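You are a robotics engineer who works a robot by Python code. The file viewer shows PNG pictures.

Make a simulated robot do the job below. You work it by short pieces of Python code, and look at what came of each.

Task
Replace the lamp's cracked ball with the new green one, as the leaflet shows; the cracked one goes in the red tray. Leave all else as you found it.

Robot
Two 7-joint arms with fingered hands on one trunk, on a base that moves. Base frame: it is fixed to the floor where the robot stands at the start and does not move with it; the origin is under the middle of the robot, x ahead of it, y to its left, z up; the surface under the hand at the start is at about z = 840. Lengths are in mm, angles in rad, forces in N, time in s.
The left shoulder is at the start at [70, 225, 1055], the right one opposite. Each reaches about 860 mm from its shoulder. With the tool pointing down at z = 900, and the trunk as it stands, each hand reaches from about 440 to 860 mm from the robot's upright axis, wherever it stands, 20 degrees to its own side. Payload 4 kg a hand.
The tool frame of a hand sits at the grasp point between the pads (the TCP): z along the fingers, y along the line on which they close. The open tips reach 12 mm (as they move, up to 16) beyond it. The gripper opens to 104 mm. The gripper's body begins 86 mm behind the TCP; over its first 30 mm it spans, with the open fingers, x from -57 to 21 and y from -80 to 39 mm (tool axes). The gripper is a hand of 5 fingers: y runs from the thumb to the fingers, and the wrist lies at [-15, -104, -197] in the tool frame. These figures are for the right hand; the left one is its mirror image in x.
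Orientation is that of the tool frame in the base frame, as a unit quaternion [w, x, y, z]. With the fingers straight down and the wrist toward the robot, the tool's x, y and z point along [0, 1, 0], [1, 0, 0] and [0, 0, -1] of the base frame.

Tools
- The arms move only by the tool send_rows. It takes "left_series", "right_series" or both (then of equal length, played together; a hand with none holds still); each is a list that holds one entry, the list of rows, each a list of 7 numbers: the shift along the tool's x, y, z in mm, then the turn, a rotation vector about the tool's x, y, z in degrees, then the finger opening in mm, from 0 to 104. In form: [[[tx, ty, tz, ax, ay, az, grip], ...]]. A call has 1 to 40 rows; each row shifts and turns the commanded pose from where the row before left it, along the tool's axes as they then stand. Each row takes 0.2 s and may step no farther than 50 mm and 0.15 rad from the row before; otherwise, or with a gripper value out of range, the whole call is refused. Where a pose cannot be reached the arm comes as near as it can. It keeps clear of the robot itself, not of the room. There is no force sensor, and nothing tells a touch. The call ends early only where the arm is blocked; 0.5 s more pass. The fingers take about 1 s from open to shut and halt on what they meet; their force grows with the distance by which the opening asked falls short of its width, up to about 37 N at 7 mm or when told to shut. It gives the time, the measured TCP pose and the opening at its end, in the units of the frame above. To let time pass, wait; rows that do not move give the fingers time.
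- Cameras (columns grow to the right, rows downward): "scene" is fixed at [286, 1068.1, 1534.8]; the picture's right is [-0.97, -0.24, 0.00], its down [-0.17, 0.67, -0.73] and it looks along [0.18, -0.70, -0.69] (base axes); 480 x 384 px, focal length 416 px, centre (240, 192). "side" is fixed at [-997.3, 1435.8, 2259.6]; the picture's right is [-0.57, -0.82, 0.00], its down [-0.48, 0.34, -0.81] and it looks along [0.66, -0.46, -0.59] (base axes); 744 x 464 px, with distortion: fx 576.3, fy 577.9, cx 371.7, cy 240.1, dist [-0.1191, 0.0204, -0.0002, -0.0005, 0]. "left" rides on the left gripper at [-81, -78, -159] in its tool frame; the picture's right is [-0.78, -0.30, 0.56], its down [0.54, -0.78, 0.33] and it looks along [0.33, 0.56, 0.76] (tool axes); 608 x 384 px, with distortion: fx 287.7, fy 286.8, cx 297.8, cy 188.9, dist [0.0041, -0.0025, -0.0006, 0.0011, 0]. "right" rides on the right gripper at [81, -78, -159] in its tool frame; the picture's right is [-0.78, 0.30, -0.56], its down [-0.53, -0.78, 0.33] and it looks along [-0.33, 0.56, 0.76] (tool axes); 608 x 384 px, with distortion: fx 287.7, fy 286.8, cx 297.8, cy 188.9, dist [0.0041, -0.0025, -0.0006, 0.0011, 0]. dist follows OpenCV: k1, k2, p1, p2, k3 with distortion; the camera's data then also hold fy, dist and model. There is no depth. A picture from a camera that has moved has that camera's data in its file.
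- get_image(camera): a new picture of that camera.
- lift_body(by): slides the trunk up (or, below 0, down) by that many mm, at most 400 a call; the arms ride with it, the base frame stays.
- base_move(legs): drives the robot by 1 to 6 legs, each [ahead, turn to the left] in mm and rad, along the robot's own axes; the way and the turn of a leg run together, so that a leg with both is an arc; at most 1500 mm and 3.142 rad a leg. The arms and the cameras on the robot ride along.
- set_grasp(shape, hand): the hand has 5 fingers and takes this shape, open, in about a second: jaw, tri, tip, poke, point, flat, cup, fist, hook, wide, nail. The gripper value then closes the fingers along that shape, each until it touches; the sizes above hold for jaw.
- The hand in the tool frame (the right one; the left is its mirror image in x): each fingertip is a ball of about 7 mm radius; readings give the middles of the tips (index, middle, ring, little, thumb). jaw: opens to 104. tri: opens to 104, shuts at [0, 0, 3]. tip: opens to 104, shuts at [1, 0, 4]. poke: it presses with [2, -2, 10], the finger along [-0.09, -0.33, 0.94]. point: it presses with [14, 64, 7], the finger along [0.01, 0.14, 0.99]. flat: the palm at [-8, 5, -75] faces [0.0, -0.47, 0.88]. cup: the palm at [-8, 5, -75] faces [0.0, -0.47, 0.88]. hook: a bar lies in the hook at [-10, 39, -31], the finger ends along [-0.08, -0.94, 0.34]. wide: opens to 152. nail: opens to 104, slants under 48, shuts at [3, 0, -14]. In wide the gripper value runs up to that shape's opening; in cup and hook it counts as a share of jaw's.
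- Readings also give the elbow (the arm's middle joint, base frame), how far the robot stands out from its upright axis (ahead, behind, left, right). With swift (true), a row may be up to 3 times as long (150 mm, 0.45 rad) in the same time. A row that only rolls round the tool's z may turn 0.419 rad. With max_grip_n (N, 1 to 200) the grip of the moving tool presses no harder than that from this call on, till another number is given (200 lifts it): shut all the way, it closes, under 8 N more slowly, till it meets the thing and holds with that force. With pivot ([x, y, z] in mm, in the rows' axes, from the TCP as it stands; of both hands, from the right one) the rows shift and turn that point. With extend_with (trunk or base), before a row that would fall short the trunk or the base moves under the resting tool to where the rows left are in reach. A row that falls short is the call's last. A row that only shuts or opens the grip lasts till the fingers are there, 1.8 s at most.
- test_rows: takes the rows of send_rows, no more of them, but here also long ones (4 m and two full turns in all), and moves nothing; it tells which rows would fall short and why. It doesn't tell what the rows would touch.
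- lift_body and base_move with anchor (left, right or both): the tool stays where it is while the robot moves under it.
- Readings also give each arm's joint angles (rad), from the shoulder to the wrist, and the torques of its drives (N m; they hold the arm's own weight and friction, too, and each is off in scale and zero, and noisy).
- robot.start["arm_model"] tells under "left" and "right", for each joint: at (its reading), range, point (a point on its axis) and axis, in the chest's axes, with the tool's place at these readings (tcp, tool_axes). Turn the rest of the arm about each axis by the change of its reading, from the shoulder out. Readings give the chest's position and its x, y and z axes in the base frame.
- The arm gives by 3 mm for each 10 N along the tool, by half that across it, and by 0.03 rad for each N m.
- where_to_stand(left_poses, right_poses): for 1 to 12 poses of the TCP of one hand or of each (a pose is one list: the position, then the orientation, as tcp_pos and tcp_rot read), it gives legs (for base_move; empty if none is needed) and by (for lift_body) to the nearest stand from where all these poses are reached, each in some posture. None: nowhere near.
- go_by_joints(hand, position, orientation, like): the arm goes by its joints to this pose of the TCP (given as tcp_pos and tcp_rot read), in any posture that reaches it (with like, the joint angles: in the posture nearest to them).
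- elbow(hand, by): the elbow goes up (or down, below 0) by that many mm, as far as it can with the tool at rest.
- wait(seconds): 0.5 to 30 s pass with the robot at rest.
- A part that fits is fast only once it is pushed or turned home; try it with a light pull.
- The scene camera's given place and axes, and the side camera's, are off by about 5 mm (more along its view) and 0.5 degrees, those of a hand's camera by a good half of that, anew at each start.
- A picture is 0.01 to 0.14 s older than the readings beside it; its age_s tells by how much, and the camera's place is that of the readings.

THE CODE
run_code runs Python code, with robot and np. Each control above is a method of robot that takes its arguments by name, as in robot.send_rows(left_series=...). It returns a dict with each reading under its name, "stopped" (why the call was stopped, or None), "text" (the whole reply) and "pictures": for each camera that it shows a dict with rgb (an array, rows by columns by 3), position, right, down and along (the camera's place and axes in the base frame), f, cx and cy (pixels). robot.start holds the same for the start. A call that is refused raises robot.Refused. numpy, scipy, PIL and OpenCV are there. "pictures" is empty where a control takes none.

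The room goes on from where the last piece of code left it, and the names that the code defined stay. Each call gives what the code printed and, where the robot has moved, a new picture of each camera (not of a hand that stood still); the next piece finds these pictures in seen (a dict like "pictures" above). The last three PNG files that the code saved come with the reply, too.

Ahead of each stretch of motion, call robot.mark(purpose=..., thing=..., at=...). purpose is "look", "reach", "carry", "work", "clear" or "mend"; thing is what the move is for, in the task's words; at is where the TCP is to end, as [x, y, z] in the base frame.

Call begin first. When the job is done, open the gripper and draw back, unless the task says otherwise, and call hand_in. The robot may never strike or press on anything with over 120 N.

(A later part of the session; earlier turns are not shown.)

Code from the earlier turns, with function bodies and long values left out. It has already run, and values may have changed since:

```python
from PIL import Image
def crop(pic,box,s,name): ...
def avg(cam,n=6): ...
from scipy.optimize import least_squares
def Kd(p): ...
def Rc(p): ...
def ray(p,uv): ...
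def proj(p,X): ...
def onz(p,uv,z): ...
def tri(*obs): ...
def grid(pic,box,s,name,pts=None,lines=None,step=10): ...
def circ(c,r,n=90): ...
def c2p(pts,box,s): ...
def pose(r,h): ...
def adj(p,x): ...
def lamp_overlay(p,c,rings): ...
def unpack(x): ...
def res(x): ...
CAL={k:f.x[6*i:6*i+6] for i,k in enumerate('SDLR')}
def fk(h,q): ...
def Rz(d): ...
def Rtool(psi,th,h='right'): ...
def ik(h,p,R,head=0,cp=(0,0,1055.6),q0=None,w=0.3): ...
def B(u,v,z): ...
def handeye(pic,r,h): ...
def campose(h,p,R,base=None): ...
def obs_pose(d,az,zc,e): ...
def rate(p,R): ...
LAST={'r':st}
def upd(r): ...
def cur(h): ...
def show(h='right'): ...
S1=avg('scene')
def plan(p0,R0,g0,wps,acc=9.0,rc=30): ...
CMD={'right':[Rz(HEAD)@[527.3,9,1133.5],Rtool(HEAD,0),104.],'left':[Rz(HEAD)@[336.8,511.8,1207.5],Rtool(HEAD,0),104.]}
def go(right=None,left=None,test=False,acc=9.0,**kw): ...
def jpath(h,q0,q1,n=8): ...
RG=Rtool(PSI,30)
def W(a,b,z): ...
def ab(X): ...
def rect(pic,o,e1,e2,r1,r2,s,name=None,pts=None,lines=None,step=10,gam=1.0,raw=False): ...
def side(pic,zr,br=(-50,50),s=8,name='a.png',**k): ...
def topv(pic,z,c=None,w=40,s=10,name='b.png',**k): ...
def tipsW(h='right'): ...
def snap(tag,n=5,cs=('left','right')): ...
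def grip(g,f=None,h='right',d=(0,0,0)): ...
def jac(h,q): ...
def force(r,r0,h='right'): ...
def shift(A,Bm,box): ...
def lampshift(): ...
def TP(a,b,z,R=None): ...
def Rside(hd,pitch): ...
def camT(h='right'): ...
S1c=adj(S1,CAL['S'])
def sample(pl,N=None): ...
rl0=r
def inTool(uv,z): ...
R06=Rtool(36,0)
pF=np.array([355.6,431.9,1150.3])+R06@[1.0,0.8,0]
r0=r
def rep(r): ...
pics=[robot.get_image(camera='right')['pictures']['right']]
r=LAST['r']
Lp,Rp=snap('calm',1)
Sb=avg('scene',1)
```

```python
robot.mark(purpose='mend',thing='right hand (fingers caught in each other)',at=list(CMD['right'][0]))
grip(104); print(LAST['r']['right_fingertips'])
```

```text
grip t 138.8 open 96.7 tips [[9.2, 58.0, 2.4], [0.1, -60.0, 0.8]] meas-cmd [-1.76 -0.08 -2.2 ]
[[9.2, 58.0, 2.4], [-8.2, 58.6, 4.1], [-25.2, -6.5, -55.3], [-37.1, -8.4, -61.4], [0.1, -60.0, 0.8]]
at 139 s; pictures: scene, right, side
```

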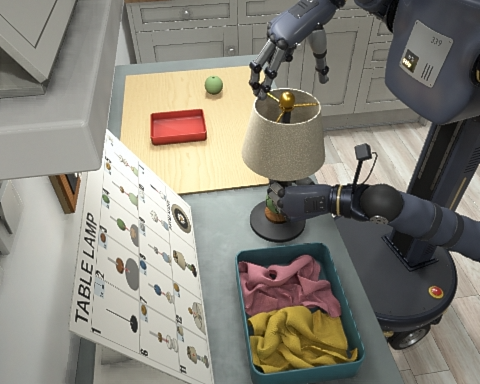

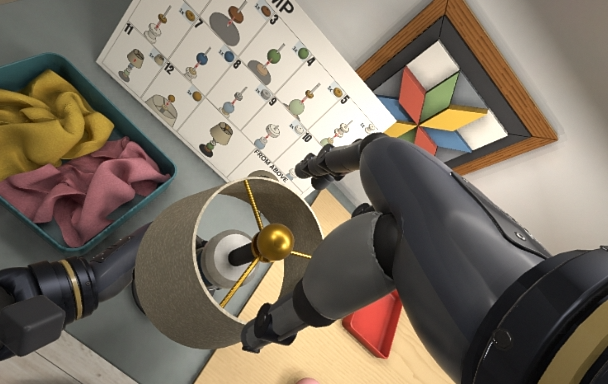

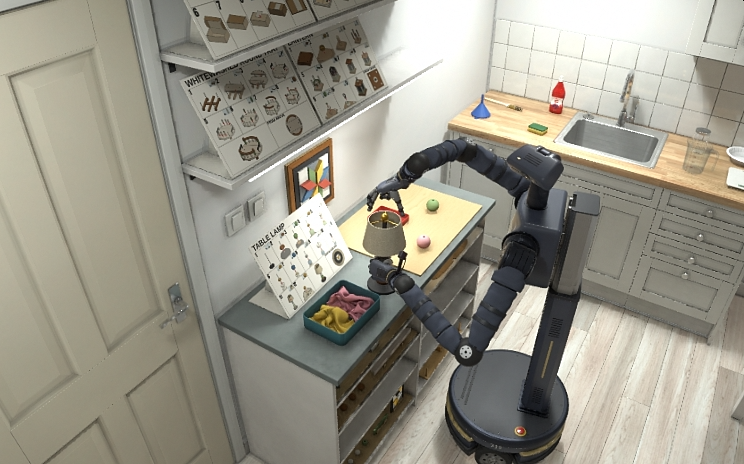

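```python
Rp=adj(avg('right',2),CAL['R'])
Xf=onz(Rp,(274.6,241.6),1147.5); print(Xf)
Q=onz(Rp,np.array([(246,180),(221,306)]),1133)-Xf; print(np.degrees(np.arctan2(Q[:,1],Q[:,0])))
pF=np.array([Xf[0],Xf[1],1151.0])+R06@[1.0,0.8,0]
robot.mark(purpose='reach',thing='lamp finial',at=list(pF))
r=go(right=[dict(p=pF+[0,0,16],g=50,v=5,rc=5),dict(p=pF,g=42,v=8)]); r0=r
Lp,Rp=snap('around 6',1); print(r['right_fingertips'],force(r,rl0,'left'))
grid(Rp,(200,160,380,320),6,'b.png',pts=list(proj(Rp,tipsW()[[0,1,4]]))+[(290.5,237)]);
```

```text
[ 360.35  434.33 1147.5 ]
[  78.84 -157.98]
right N 6 t 143.9 cmd [ 360.41  435.61 1151.  ] meas-cmd [-1.01 -0.21 -2.  ] rot mrad [-0.94 -6.25 -0.02] open 38.8
[[7.8, 25.6, 3.8], [-8.5, 25.6, 3.1], [-24.9, -6.9, -56.0], [-35.5, -8.0, -62.4], [-0.3, -25.4, 3.8]] [  0.63   0.87 -15.95]
at 144 s; pictures: scene, right, side, b.png
```

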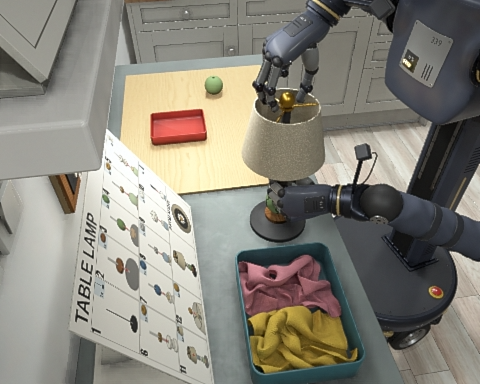

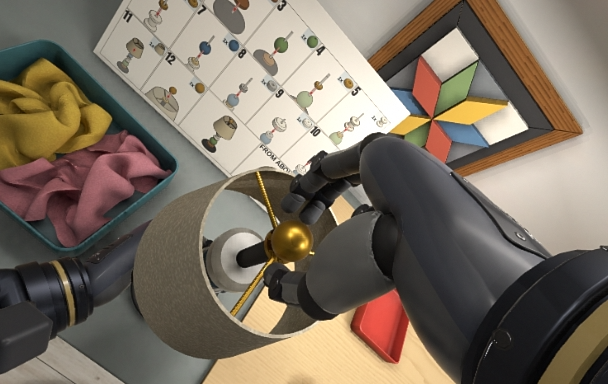

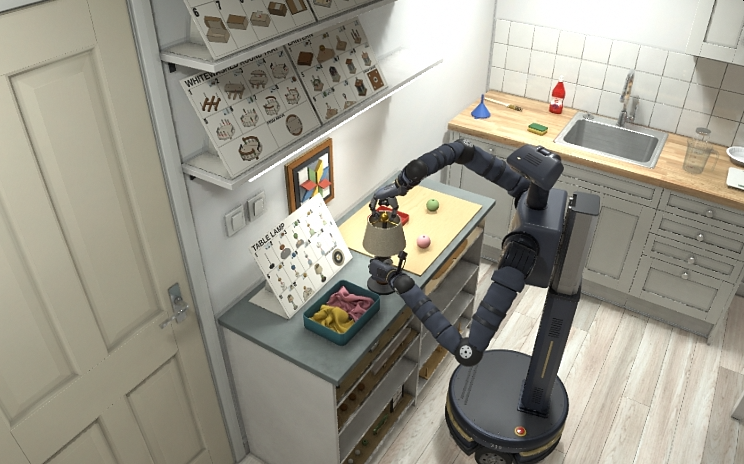

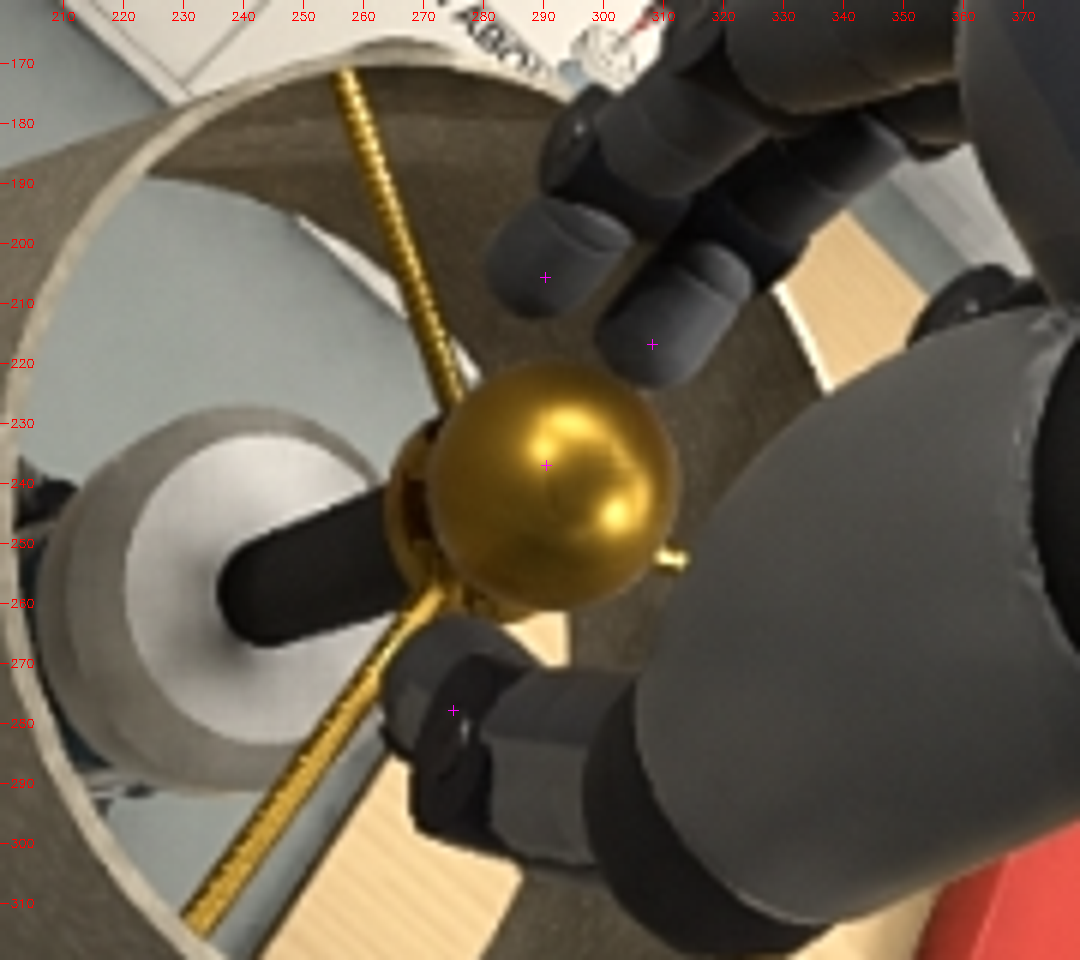

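```python
def wrench(r,r0,h='right'):
    J=jac(h,r[h+'_joint angles']); dt=np.array(r[h+'_joint torques'])-np.array(r0[h+'_joint torques']); return dt
robot.mark(purpose='work',thing='lamp finial',at=list(CMD['right'][0]+[0,0,4]))
r=upd(robot.send_rows(right_series=[[[0,0,0,0,0,0,0]]],max_grip_n=16)); CMD['right'][2]=0.; rep(r); print(wrench(r,r0))
pics=[robot.get_image(camera='right')['pictures']['right']]; SS=[robot.get_image(camera='scene')['pictures']['scene']]
axis=CMD['right'][0]+R06@[-1.0,-0.5,0]
for ps,dz in((56,3),(76,1)):
    Rn=Rtool(ps,0); pn=axis-Rn@[-1.0,-0.5,0]; pn[2]=CMD['right'][0][2]+dz
    r=go(right=[dict(p=pn,R=Rn,v=35)]); h,F,T=rep(r); print(wrench(r,r0))
    pics.append(robot.get_image(camera='right')['pictures']['right']); SS.append(robot.get_image(camera='scene')['pictures']['scene'])
    if h>2.5 or T[0,1]-T[2,1]<26: break
Image.fromarray(np.hstack([grid(p_,(235,185,345,295),4,None,step=20) for p_ in pics])).save('a.png')
Image.fromarray(np.hstack([grid(p_,(240,60,330,250),5,None,step=20) for p_ in SS])).save('b.png')
```

```text
t 145.2 cmdz 1151.0 z 1151.1 tips above centre -2.0 F [-0.15 -0.5   0.19] tips [[9.7, 13.4, 3.6], [-8.8, 14.4, 3.6], [0.3, -17.0, 2.1]] open 17.1 FL [  1.34   0.29 -16.34] zL 954.0
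[ 0.44 -0.08 -0.22  0.25  0.05  0.05 -0.01]
right N 8 t 147.1 cmd [ 360.05  435.48 1154.  ] meas-cmd [-0.05 -0.38 -4.1 ] rot mrad [ 0.58  1.91 -3.29] open 12.3
t 147.1 cmdz 1154.0 z 1149.9 tips above centre -3.5 F [2.35 0.22 6.52] tips [[9.3, 12.4, 4.0], [-9.3, 13.9, 3.9], [2.3, -14.1, 2.2]] open 12.3 FL [  2.41  -1.28 -16.61] zL 953.6
[ 3.32 -0.07  2.32 -0.98 -0.24 -1.01  0.05]
right N 8 t 149.0 cmd [ 359.75  435.23 1155.  ] meas-cmd [ 1.75 -1.23 -4.7 ] rot mrad [ 1.5  -4.22 -4.36] open 11.8
t 149.0 cmdz 1155.0 z 1150.3 tips above centre -2.9 F [ 3.92 -1.42  7.83] tips [[9.3, 13.3, 3.5], [-9.3, 13.9, 3.9], [2.3, -14.1, 2.2]] open 11.8 FL [  1.04  -1.13 -17.25] zL 954.7
[ 4.3  -0.95  3.05  0.25  0.42 -1.5   0.08]
at 149 s; pictures: scene, right, side, a.png, b.png
```

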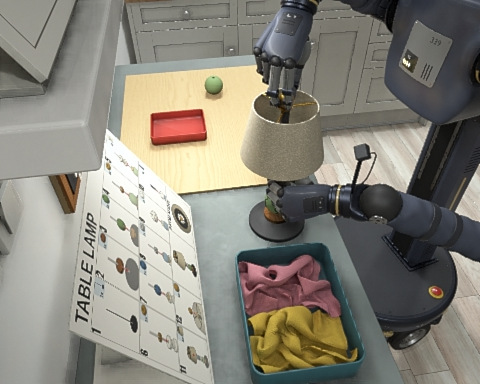

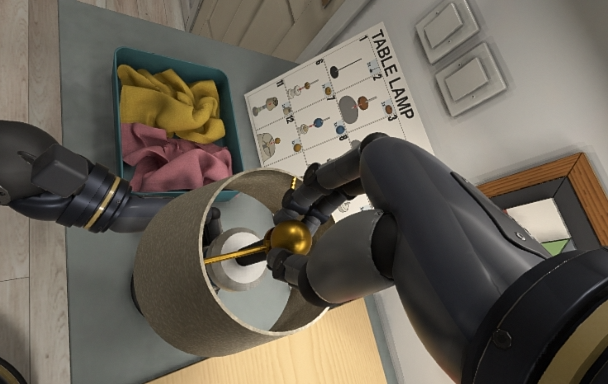

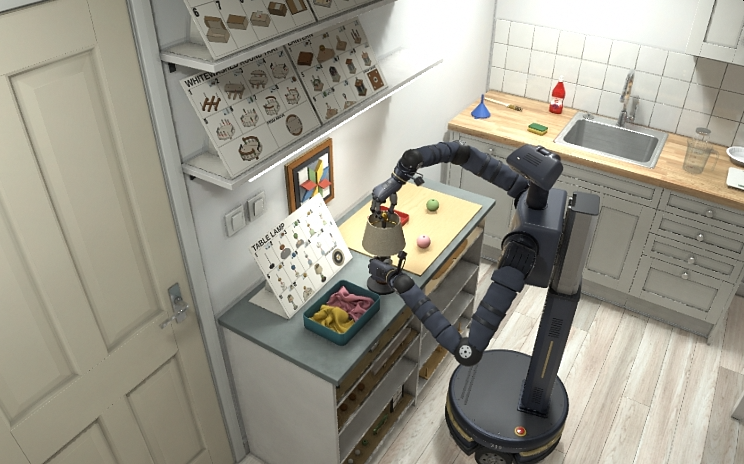

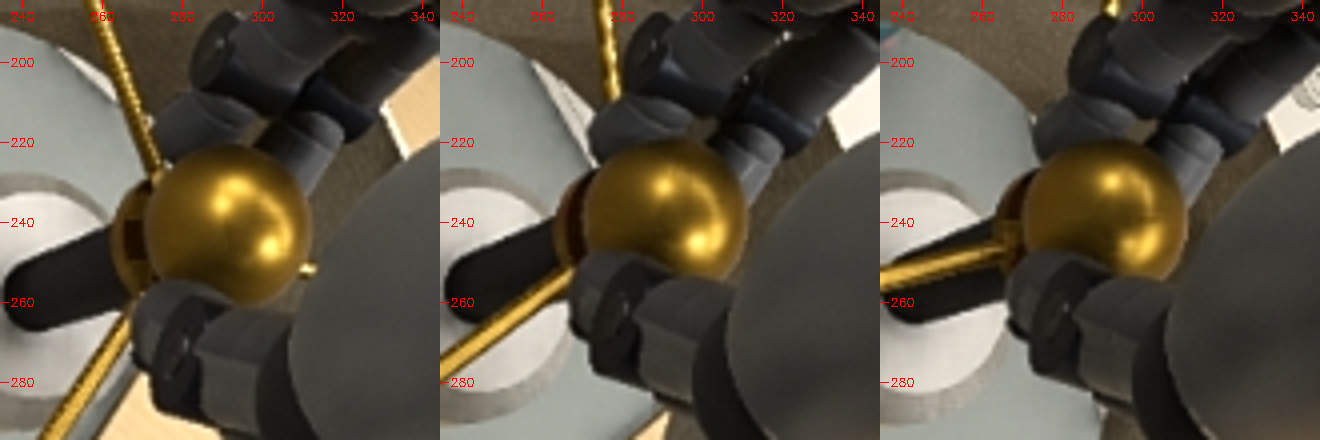

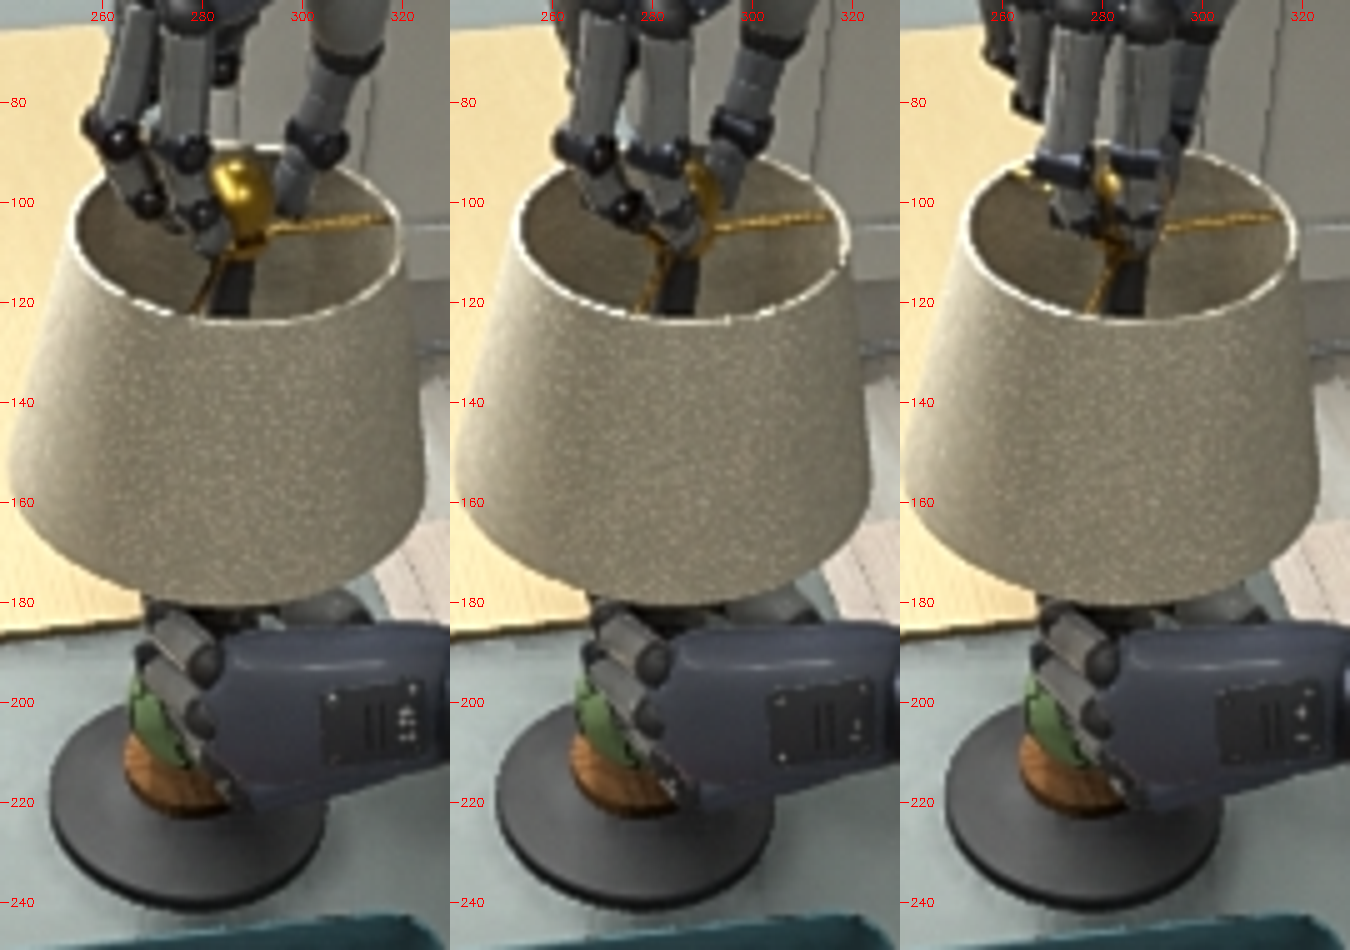

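```python
robot.mark(purpose='work',thing='lamp finial',at=list(CMD['right'][0]+[0,0,12]))
pics=[robot.get_image(camera='right')['pictures']['right']]
for dz in (3,3,3,3):
    r=upd(robot.send_rows(right_series=[[[0,0,-dz/2,0,0,0,0]]*2])); CMD['right'][0][2]+=dz
    h,F,T=rep(r); pics.append(robot.get_image(camera='right')['pictures']['right'])
    if h>1.0 or T[0,1]-T[2,1]<22: break
Image.fromarray(np.hstack([grid(p_,(245,195,335,285),3.2,None,step=20) for p_ in pics])).save('a.png')
```

```text
t 149.4 cmdz 1158.0 z 1150.7 tips above centre -2.5 F [ 3.47 -3.35 12.64] tips [[9.3, 13.3, 3.5], [-9.3, 13.9, 3.9], [2.3, -14.1, 2.2]] open 11.7 FL [  3.93  -1.84 -17.4 ] zL 954.7
t 150.2 cmdz 1161.0 z 1154.3 tips above centre 0.3 F [ 3.7  -1.94 15.14] tips [[10.5, 12.9, 4.1], [-9.8, 14.0, 5.4], [2.3, -13.7, 2.4]] open 10.7 FL [  2.72  -2.03 -17.34] zL 954.8
t 151.2 cmdz 1164.0 z 1163.8 tips above centre 9.9 F [ 0.51 -2.85 -0.63] tips [[9.6, 10.2, 4.1], [-10.0, 16.0, 6.0], [2.6, -9.5, 1.7]] open 10.7 FL [  5.24  -5.68 -16.25] zL 954.9
at 152 s; pictures: scene, right, side, a.png
```

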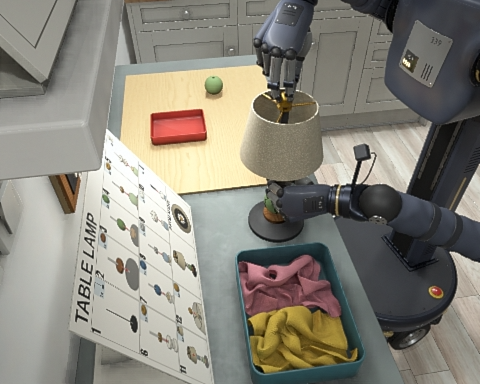

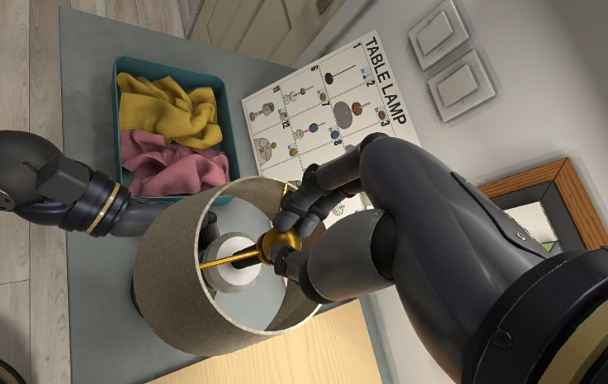

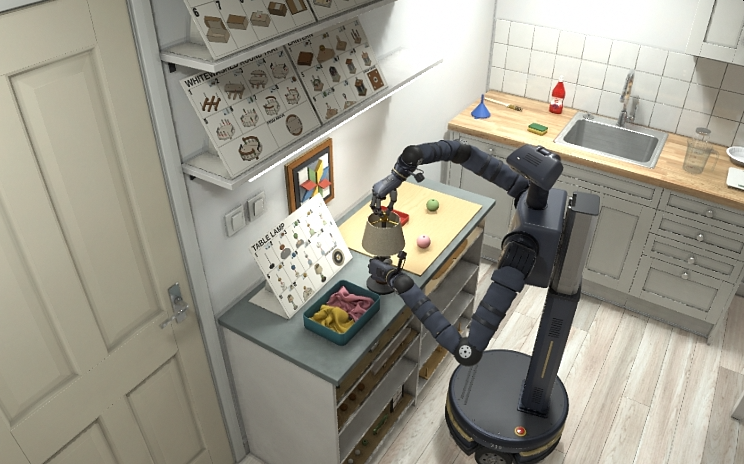

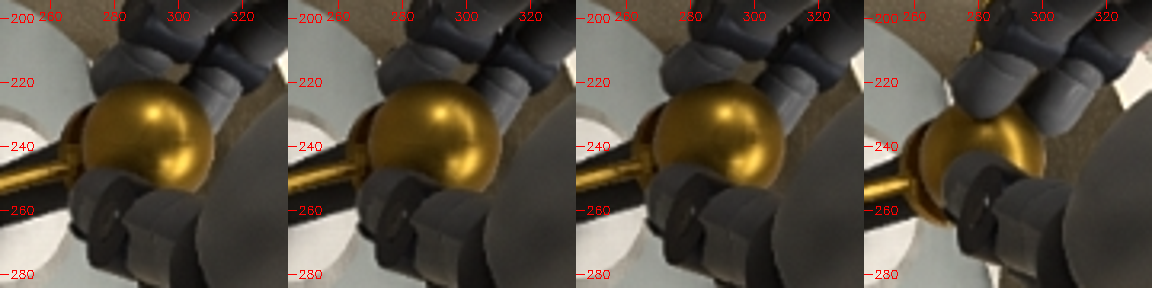

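```python
Sb=avg('scene',3); sh=shift(S1,Sb,(243,222,290,243)); Xb=onz(S1c,proj(S1c,[368,435.5,850])+sh[:2],850); print(sh,Xb)
ROD=np.array([Xb[0]+0.8,Xb[1],0.]); print(ROD)
robot.mark(purpose='reach',thing='lamp shade (to ease the finial up)',at=list(W(-100,0,1042)))
grip(40)
wr=[dict(p=CMD['right'][0]+[0,0,28],v=14,rc=15),dict(p=W(-112,0,1170),R=RG,g=12,v=40,rc=40),dict(p=W(-103,0,1042),v=35)]
go(right=wr,test=True)
r=go(right=wr); r0=r
Lp,Rp=snap('side of shade',1); print(r['right_fingertips'],ab(tipsW()))
Sc=adj(avg('scene',3),CAL['S'])
grid(Sc,(230,60,380,250),6,'a.png',lines=[proj(Sc,circ(ROD+[0,0,1137],57)),proj(Sc,circ(ROD+[0,0,1025],80))]);
grid(Rp,(60,60,400,384),3,'b.png',step=20,lines=[proj(Rp,circ(ROD+[0,0,1137],57)),proj(Rp,circ(ROD+[0,0,1025],80))]);
```

```text
[2.35 0.45 0.99] [362.69 435.61 850.  ]
[363.49 435.61   0.  ]
grip t 153.1 open 39.3 tips [[8.9, 27.0, 4.4], [0.1, -27.3, 3.3]] meas-cmd [-1.15 -0.23 -2.2 ]
16 every row is in reach
right fingertips at the last pose, as now bent (base frame): [[445.0, 384.0, 1042.0], [455.0, 373.0, 1033.0], [459.0, 317.0, 1076.0], [467.0, 307.0, 1077.0], [410.0, 341.0, 1038.0]]
right N 16 t 157.1 cmd [ 432.41  359.06 1042.  ] meas-cmd [ 0.29 -0.66 -0.4 ] rot mrad [ 4.5  -2.7  -1.93] open 10.6
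[[8.9, 13.2, 3.7], [-8.4, 12.4, 3.5], [-25.1, -7.5, -54.6], [-37.5, -8.0, -62.3], [-0.4, -14.0, 2.9]] [[ -94.15   12.98 1042.93]
 [-109.22   12.19 1034.42]
 [-152.76   -8.   1076.22]
 [-167.35   -8.53 1076.66]
 [-102.55  -14.22 1038.82]]
at 157 s; pictures: scene, right, side, a.png, b.png
```

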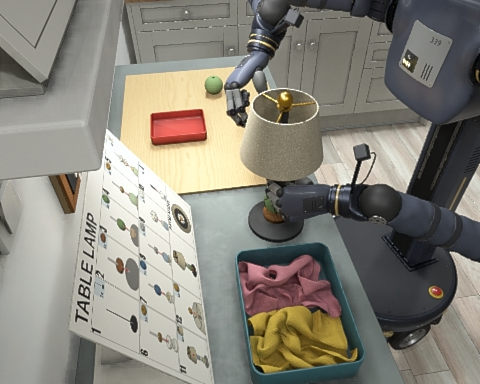

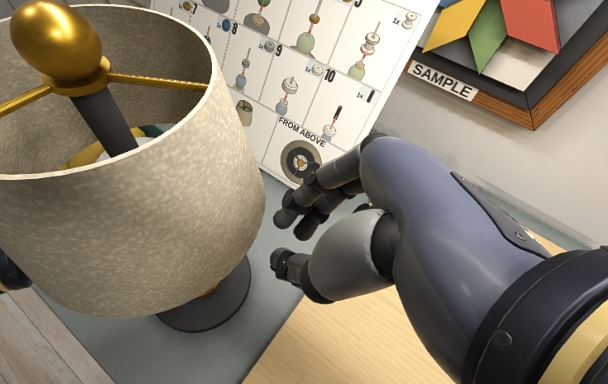

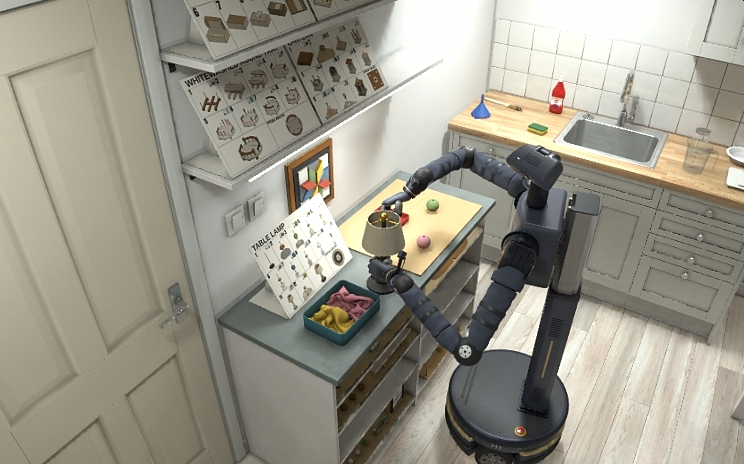

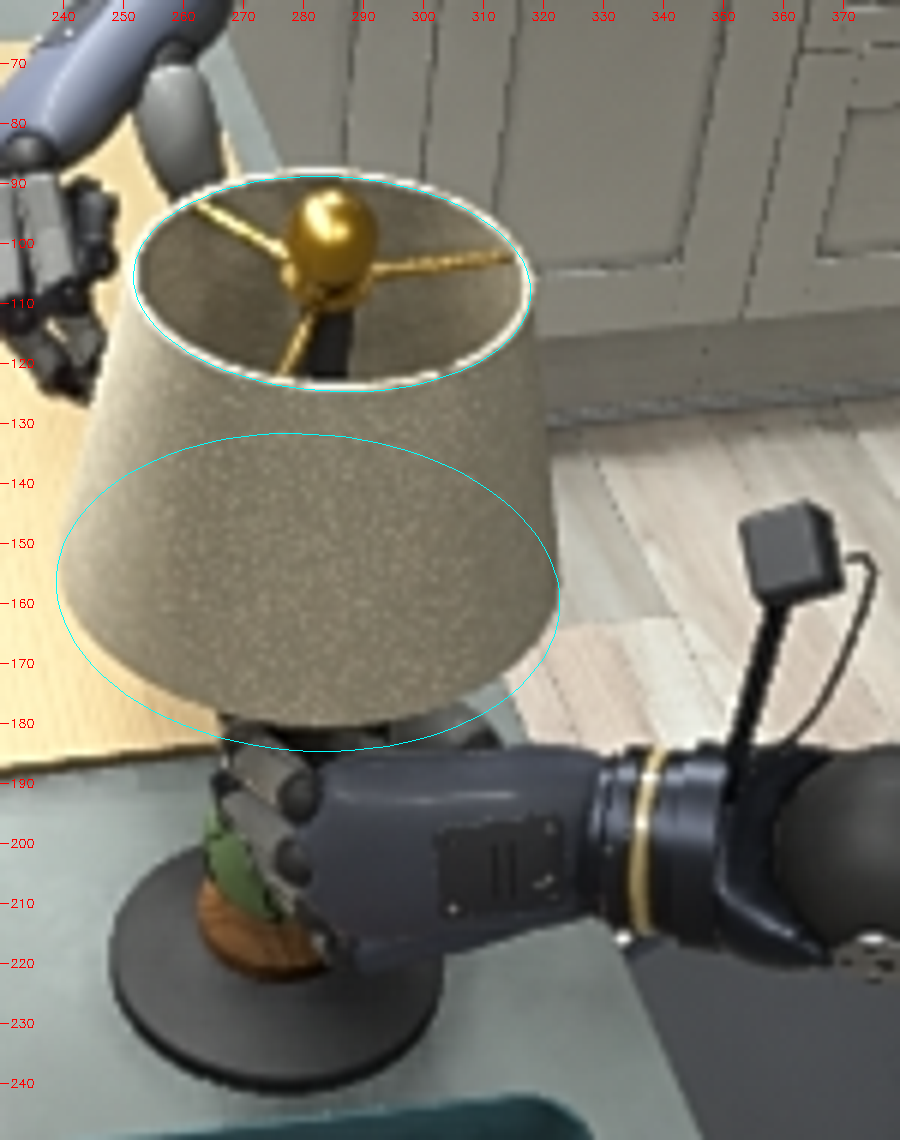

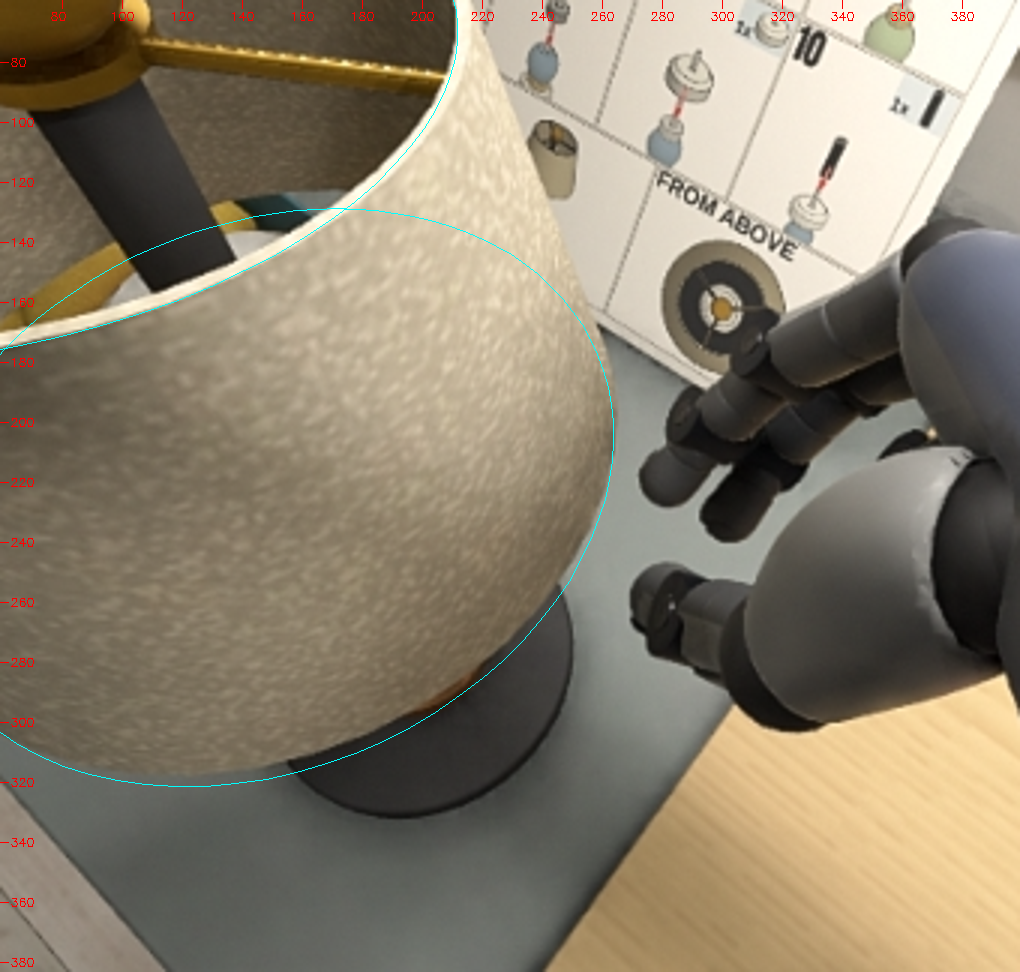

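```python
Rref=Rp; Sref=Sc
robot.mark(purpose='work',thing='lamp shade (to ease the finial up)',at=list(W(-85,-13,1048)))
r=go(right=[dict(p=W(-98,-13,1048),v=8,rc=4),dict(p=W(-85,-13,1048),v=4)])
def pry_rep():
    global Lp,Rp
    r=LAST['r']; Lp,Rp=snap('pry',2); S=avg('scene',3)
    print('F',force(r,r0),'tips',r['right_fingertips'][0],'FL',force(r,rl0,'left'),'base',shift(Sref,S,(246,222,290,243)),'finial',shift(Sref,S,(276,89,293,105)),'shade low',shift(Sref,S,(245,160,320,182)))
    return S
S=pry_rep()
Image.fromarray(np.hstack([grid(Sref,(230,70,335,190),6,None),grid(S,(230,70,335,190),6,None)])).save('a.png')
grid(Rp,(0,0,330,330),3.4,'b.png',step=20);
```

```text
right N 6 t 158.7 cmd [ 410.71  363.74 1048.  ] meas-cmd [ 3.19 -3.04 -1.3 ] rot mrad [ 1.98 -5.81 -5.88] open 11.5
F [ 4.72 -0.55  1.54] tips [7.4, 12.3, 2.7] FL [  3.08  -6.07 -16.16] base [0.29 0.55 0.99] finial [0.42 0.74 0.92] shade low [0.86 1.07 0.97]
at 160 s; pictures: scene, right, side, a.png, b.png
```

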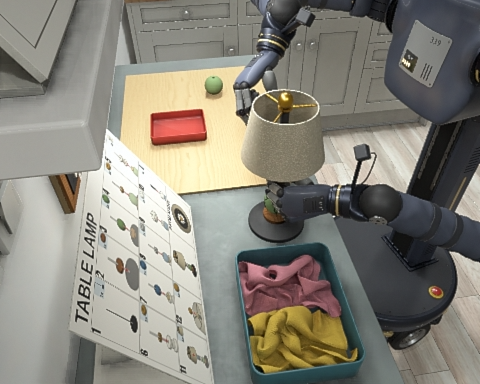

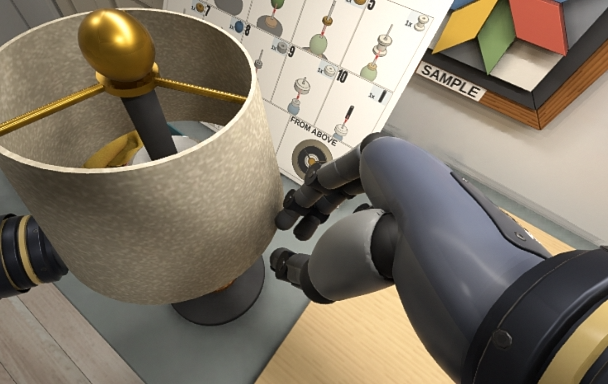

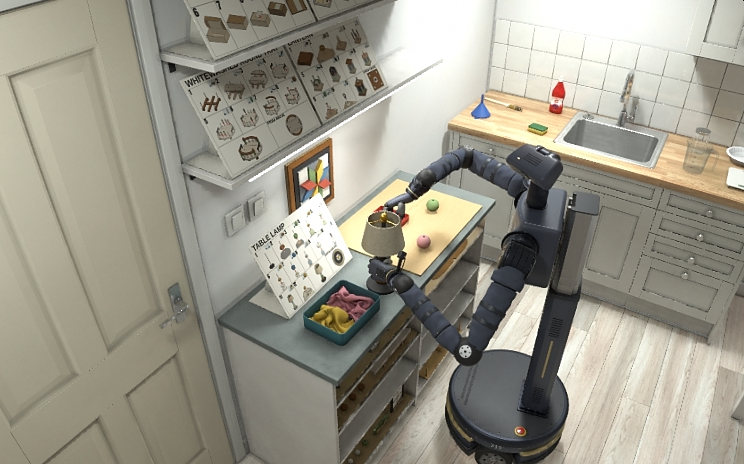

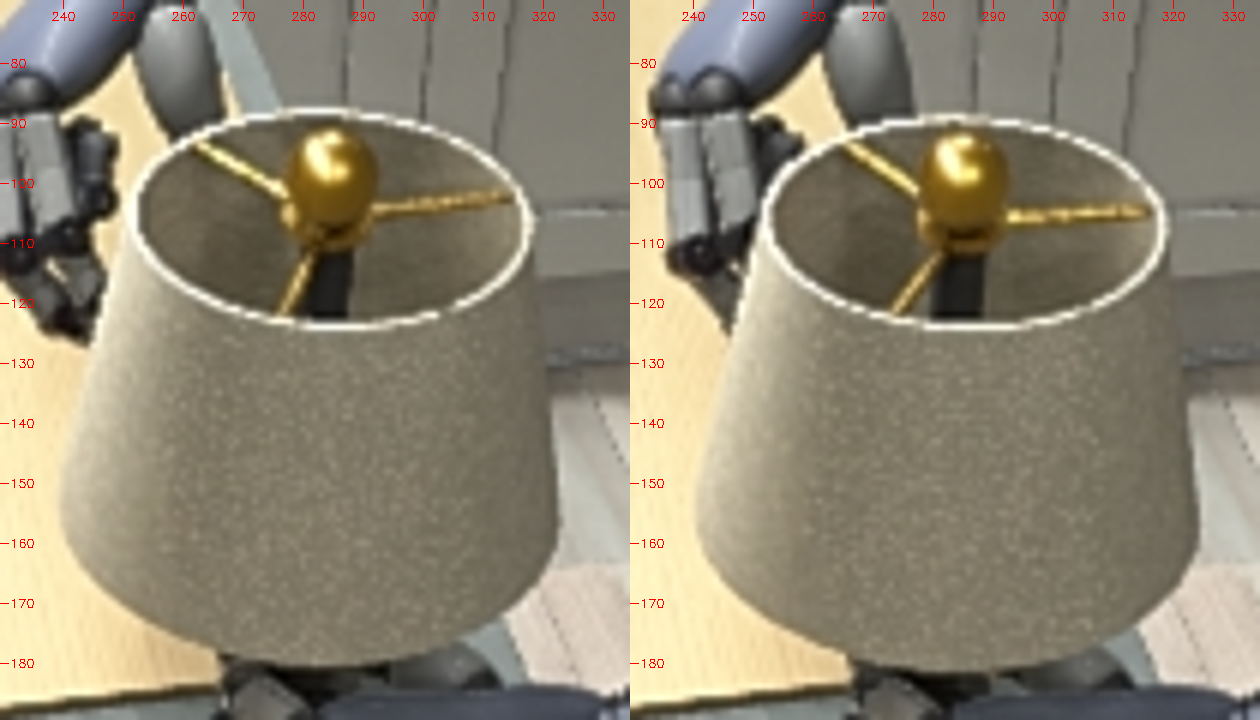

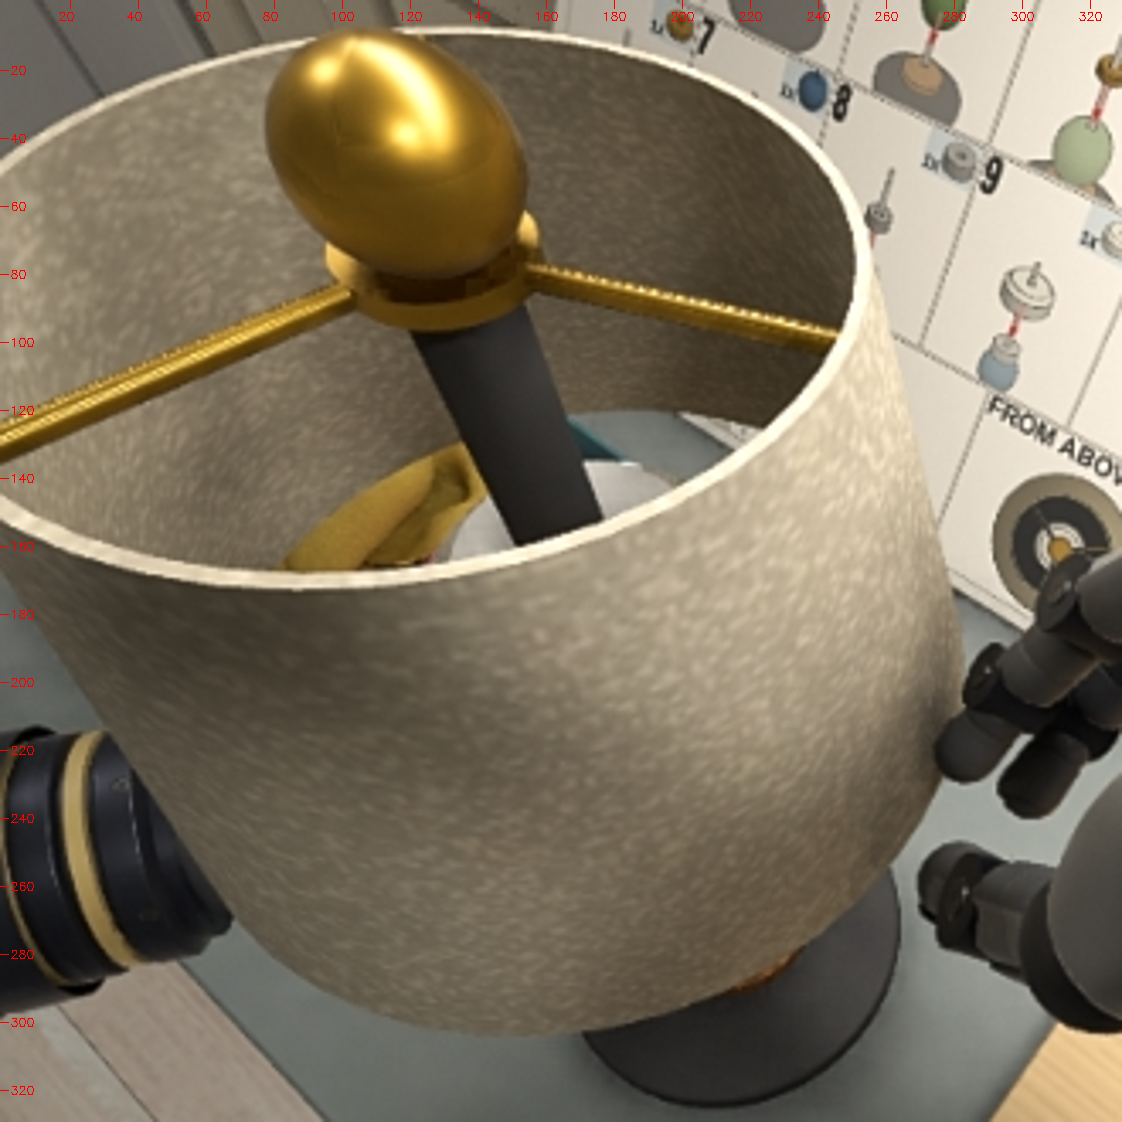

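```python
Rref2=Rp
robot.mark(purpose='work',thing='lamp shade (to ease the finial up)',at=list(W(-79,-13,1048)))
r=go(right=[dict(p=W(-79,-13,1048),v=3)])
S=pry_rep()
Image.fromarray(np.hstack([grid(Sref,(230,70,335,250),5,None),grid(S,(230,70,335,250),5,None)])).save('a.png')
Image.fromarray(np.hstack([grid(Rref2,(60,0,190,130),5,None,step=20),grid(Rp,(60,0,190,130),5,None,step=20)])).save('b.png')
```

```text
right N 3 t 160.6 cmd [ 406.69  368.2  1048.  ] meas-cmd [ 4.31 -3.8  -1.2 ] rot mrad [  3.01  -5.7  -10.66] open 11.6
F [ 9.03 -0.26  0.78] tips [8.0, 10.4, 3.3] FL [  1.8   -6.03 -16.  ] base [0.34 0.57 0.99] finial [0.48 0.83 0.85] shade low [1.07 1.3  0.96]
at 161 s; pictures: scene, side, a.png, b.png
```

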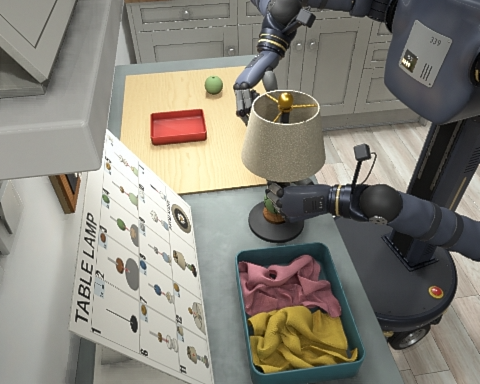

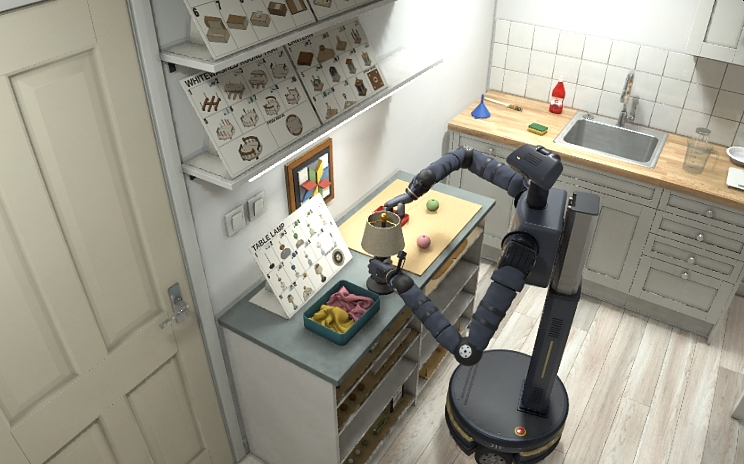

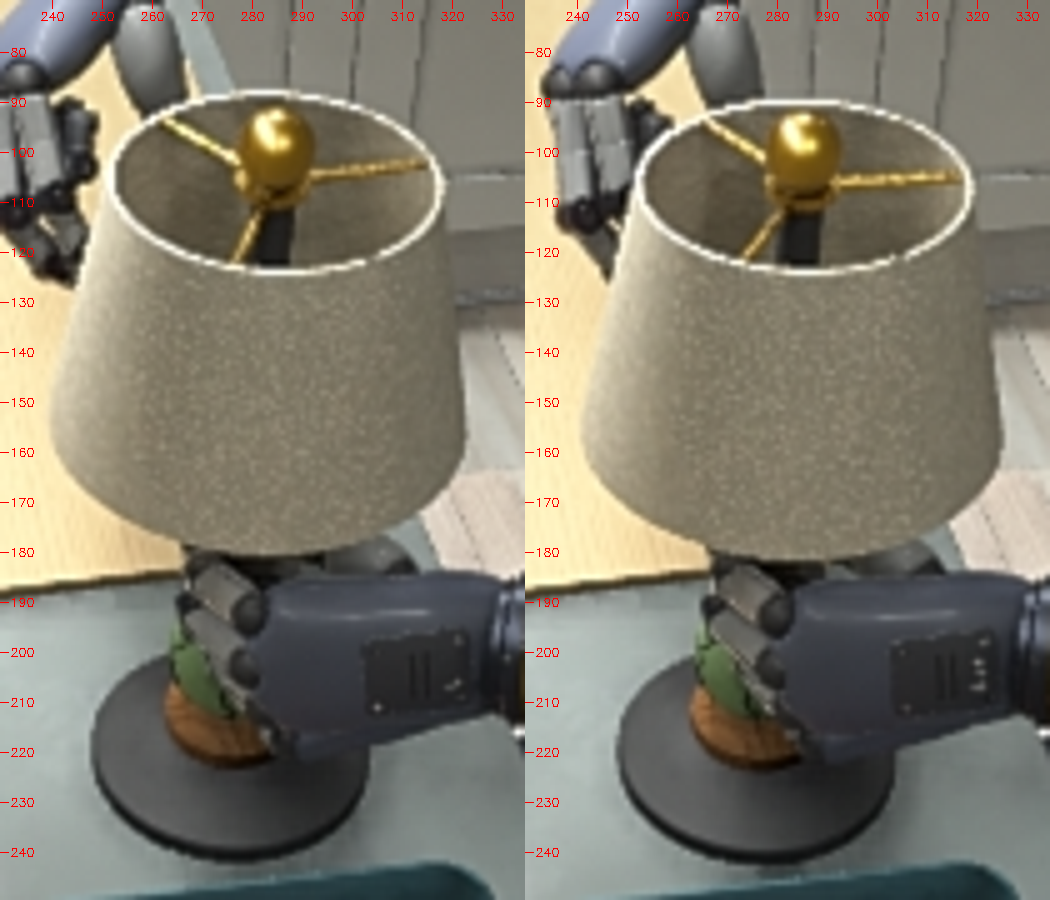

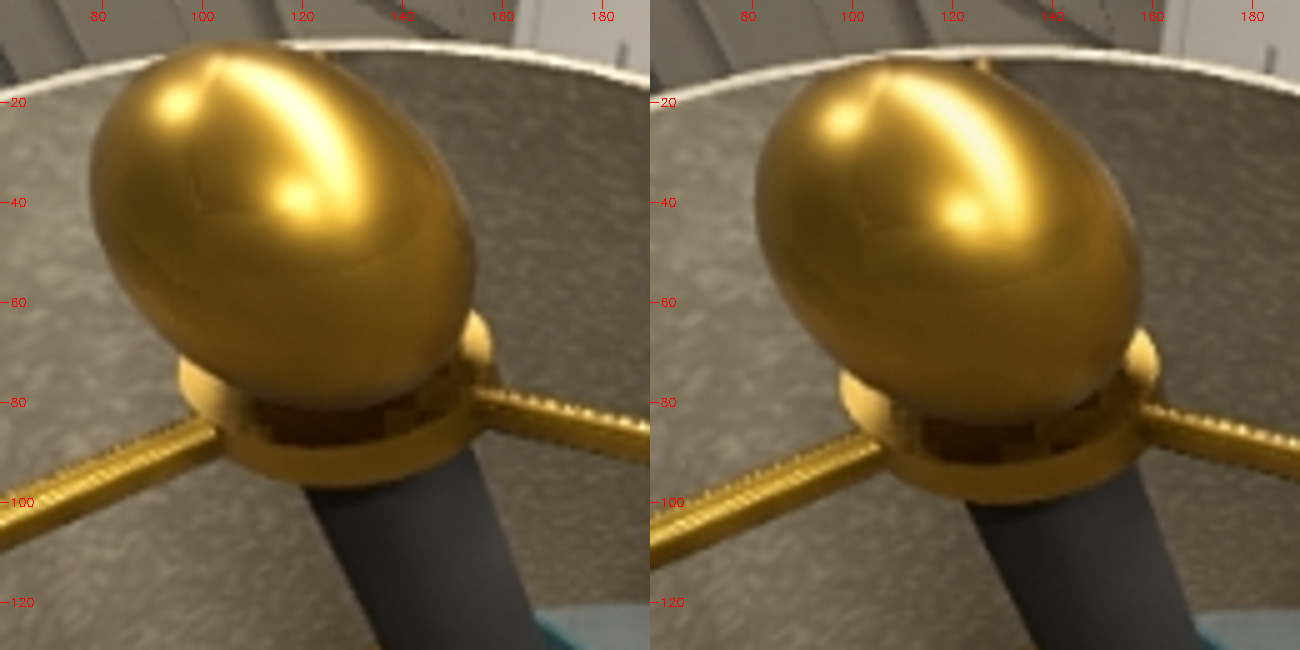

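```python
robot.mark(purpose='clear',thing='lamp shade',at=list(W(-104,-13,1052)))
r=go(right=[dict(p=W(-104,-13,1052),v=10)])
Sn=avg('scene',12); Lp,Rp=snap('after pry',4)
from scipy.ndimage import map_coordinates, gaussian_filter
def gold(img):
    f=img.astype(float); return (f[...,0]-f[...,2])/(f.sum(2)+30)
def radial_edges(F,c,r0_,r1_,angs,sign=-1,sig=0.6):
    G=gaussian_filter(F,sig); out=[]
    rr=np.arange(r0_,r1_,0.1)
    for a in np.radians(angs):
        d=np.array([np.cos(a),np.sin(a)]); pr=map_coordinates(G,[c[1]+rr*d[1],c[0]+rr*d[0]],order=3); g=np.gradient(pr)*sign
        i=np.argmax(g); out.append(np.r_[c+rr[i]*d,g[i]])
    return np.array(out)
def finial_S(S,c):
    E=radial_edges(gold(S['rgb']),np.array(c,float),5,11,np.r_[np.arange(-170,-150,5),np.arange(-125,-5,5)])
    f=least_squares(lambda x:np.hypot(*(E[:,:2]-x).T)-7.7,c,loss='soft_l1',f_scale=0.3); return f.x,np.hypot(*(E[:,:2]-f.x).T).mean()
for nm,S,c in(('S1',S1,(282,99)),('Sref',Sref,(285,99)),('now',Sn,(285.3,99.7))):
    uv,rad=finial_S(S,c); sh=shift(S1,S,(243,222,290,243)); Xb=onz(S1c,proj(S1c,[368,435.5,848])+sh[:2],848)
    pr=proj(S1c,[Xb[0],Xb[1],1147.5]); print(nm,uv,round(rad,2),Xb,'residual px',uv-pr)
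print(proj(S1c,[368,435.5,1148.5])-proj(S1c,[368,435.5,1147.5]))
grid(Rp,(0,0,160,130),8,'b.png');
```

```text
right N 4 t 162.0 cmd [ 423.42  349.62 1052.  ] meas-cmd [-1.32 -1.52 -3.  ] rot mrad [ 4.5  -2.7  -1.93] open 11.4
S1 [281.3   98.14] 7.12 [367.99 435.53 848.  ] residual px [-1.17 -1.93]
Sref [284.26  98.06] 7.2 [362.79 435.62 848.  ] residual px [-1.2  -2.42]
now [285.12 100.24] 7.89 [361.88 437.02 848.  ] residual px [-0.73 -0.73]
[ 0.04 -0.51]
at 162 s; pictures: scene, right, side, b.png
```

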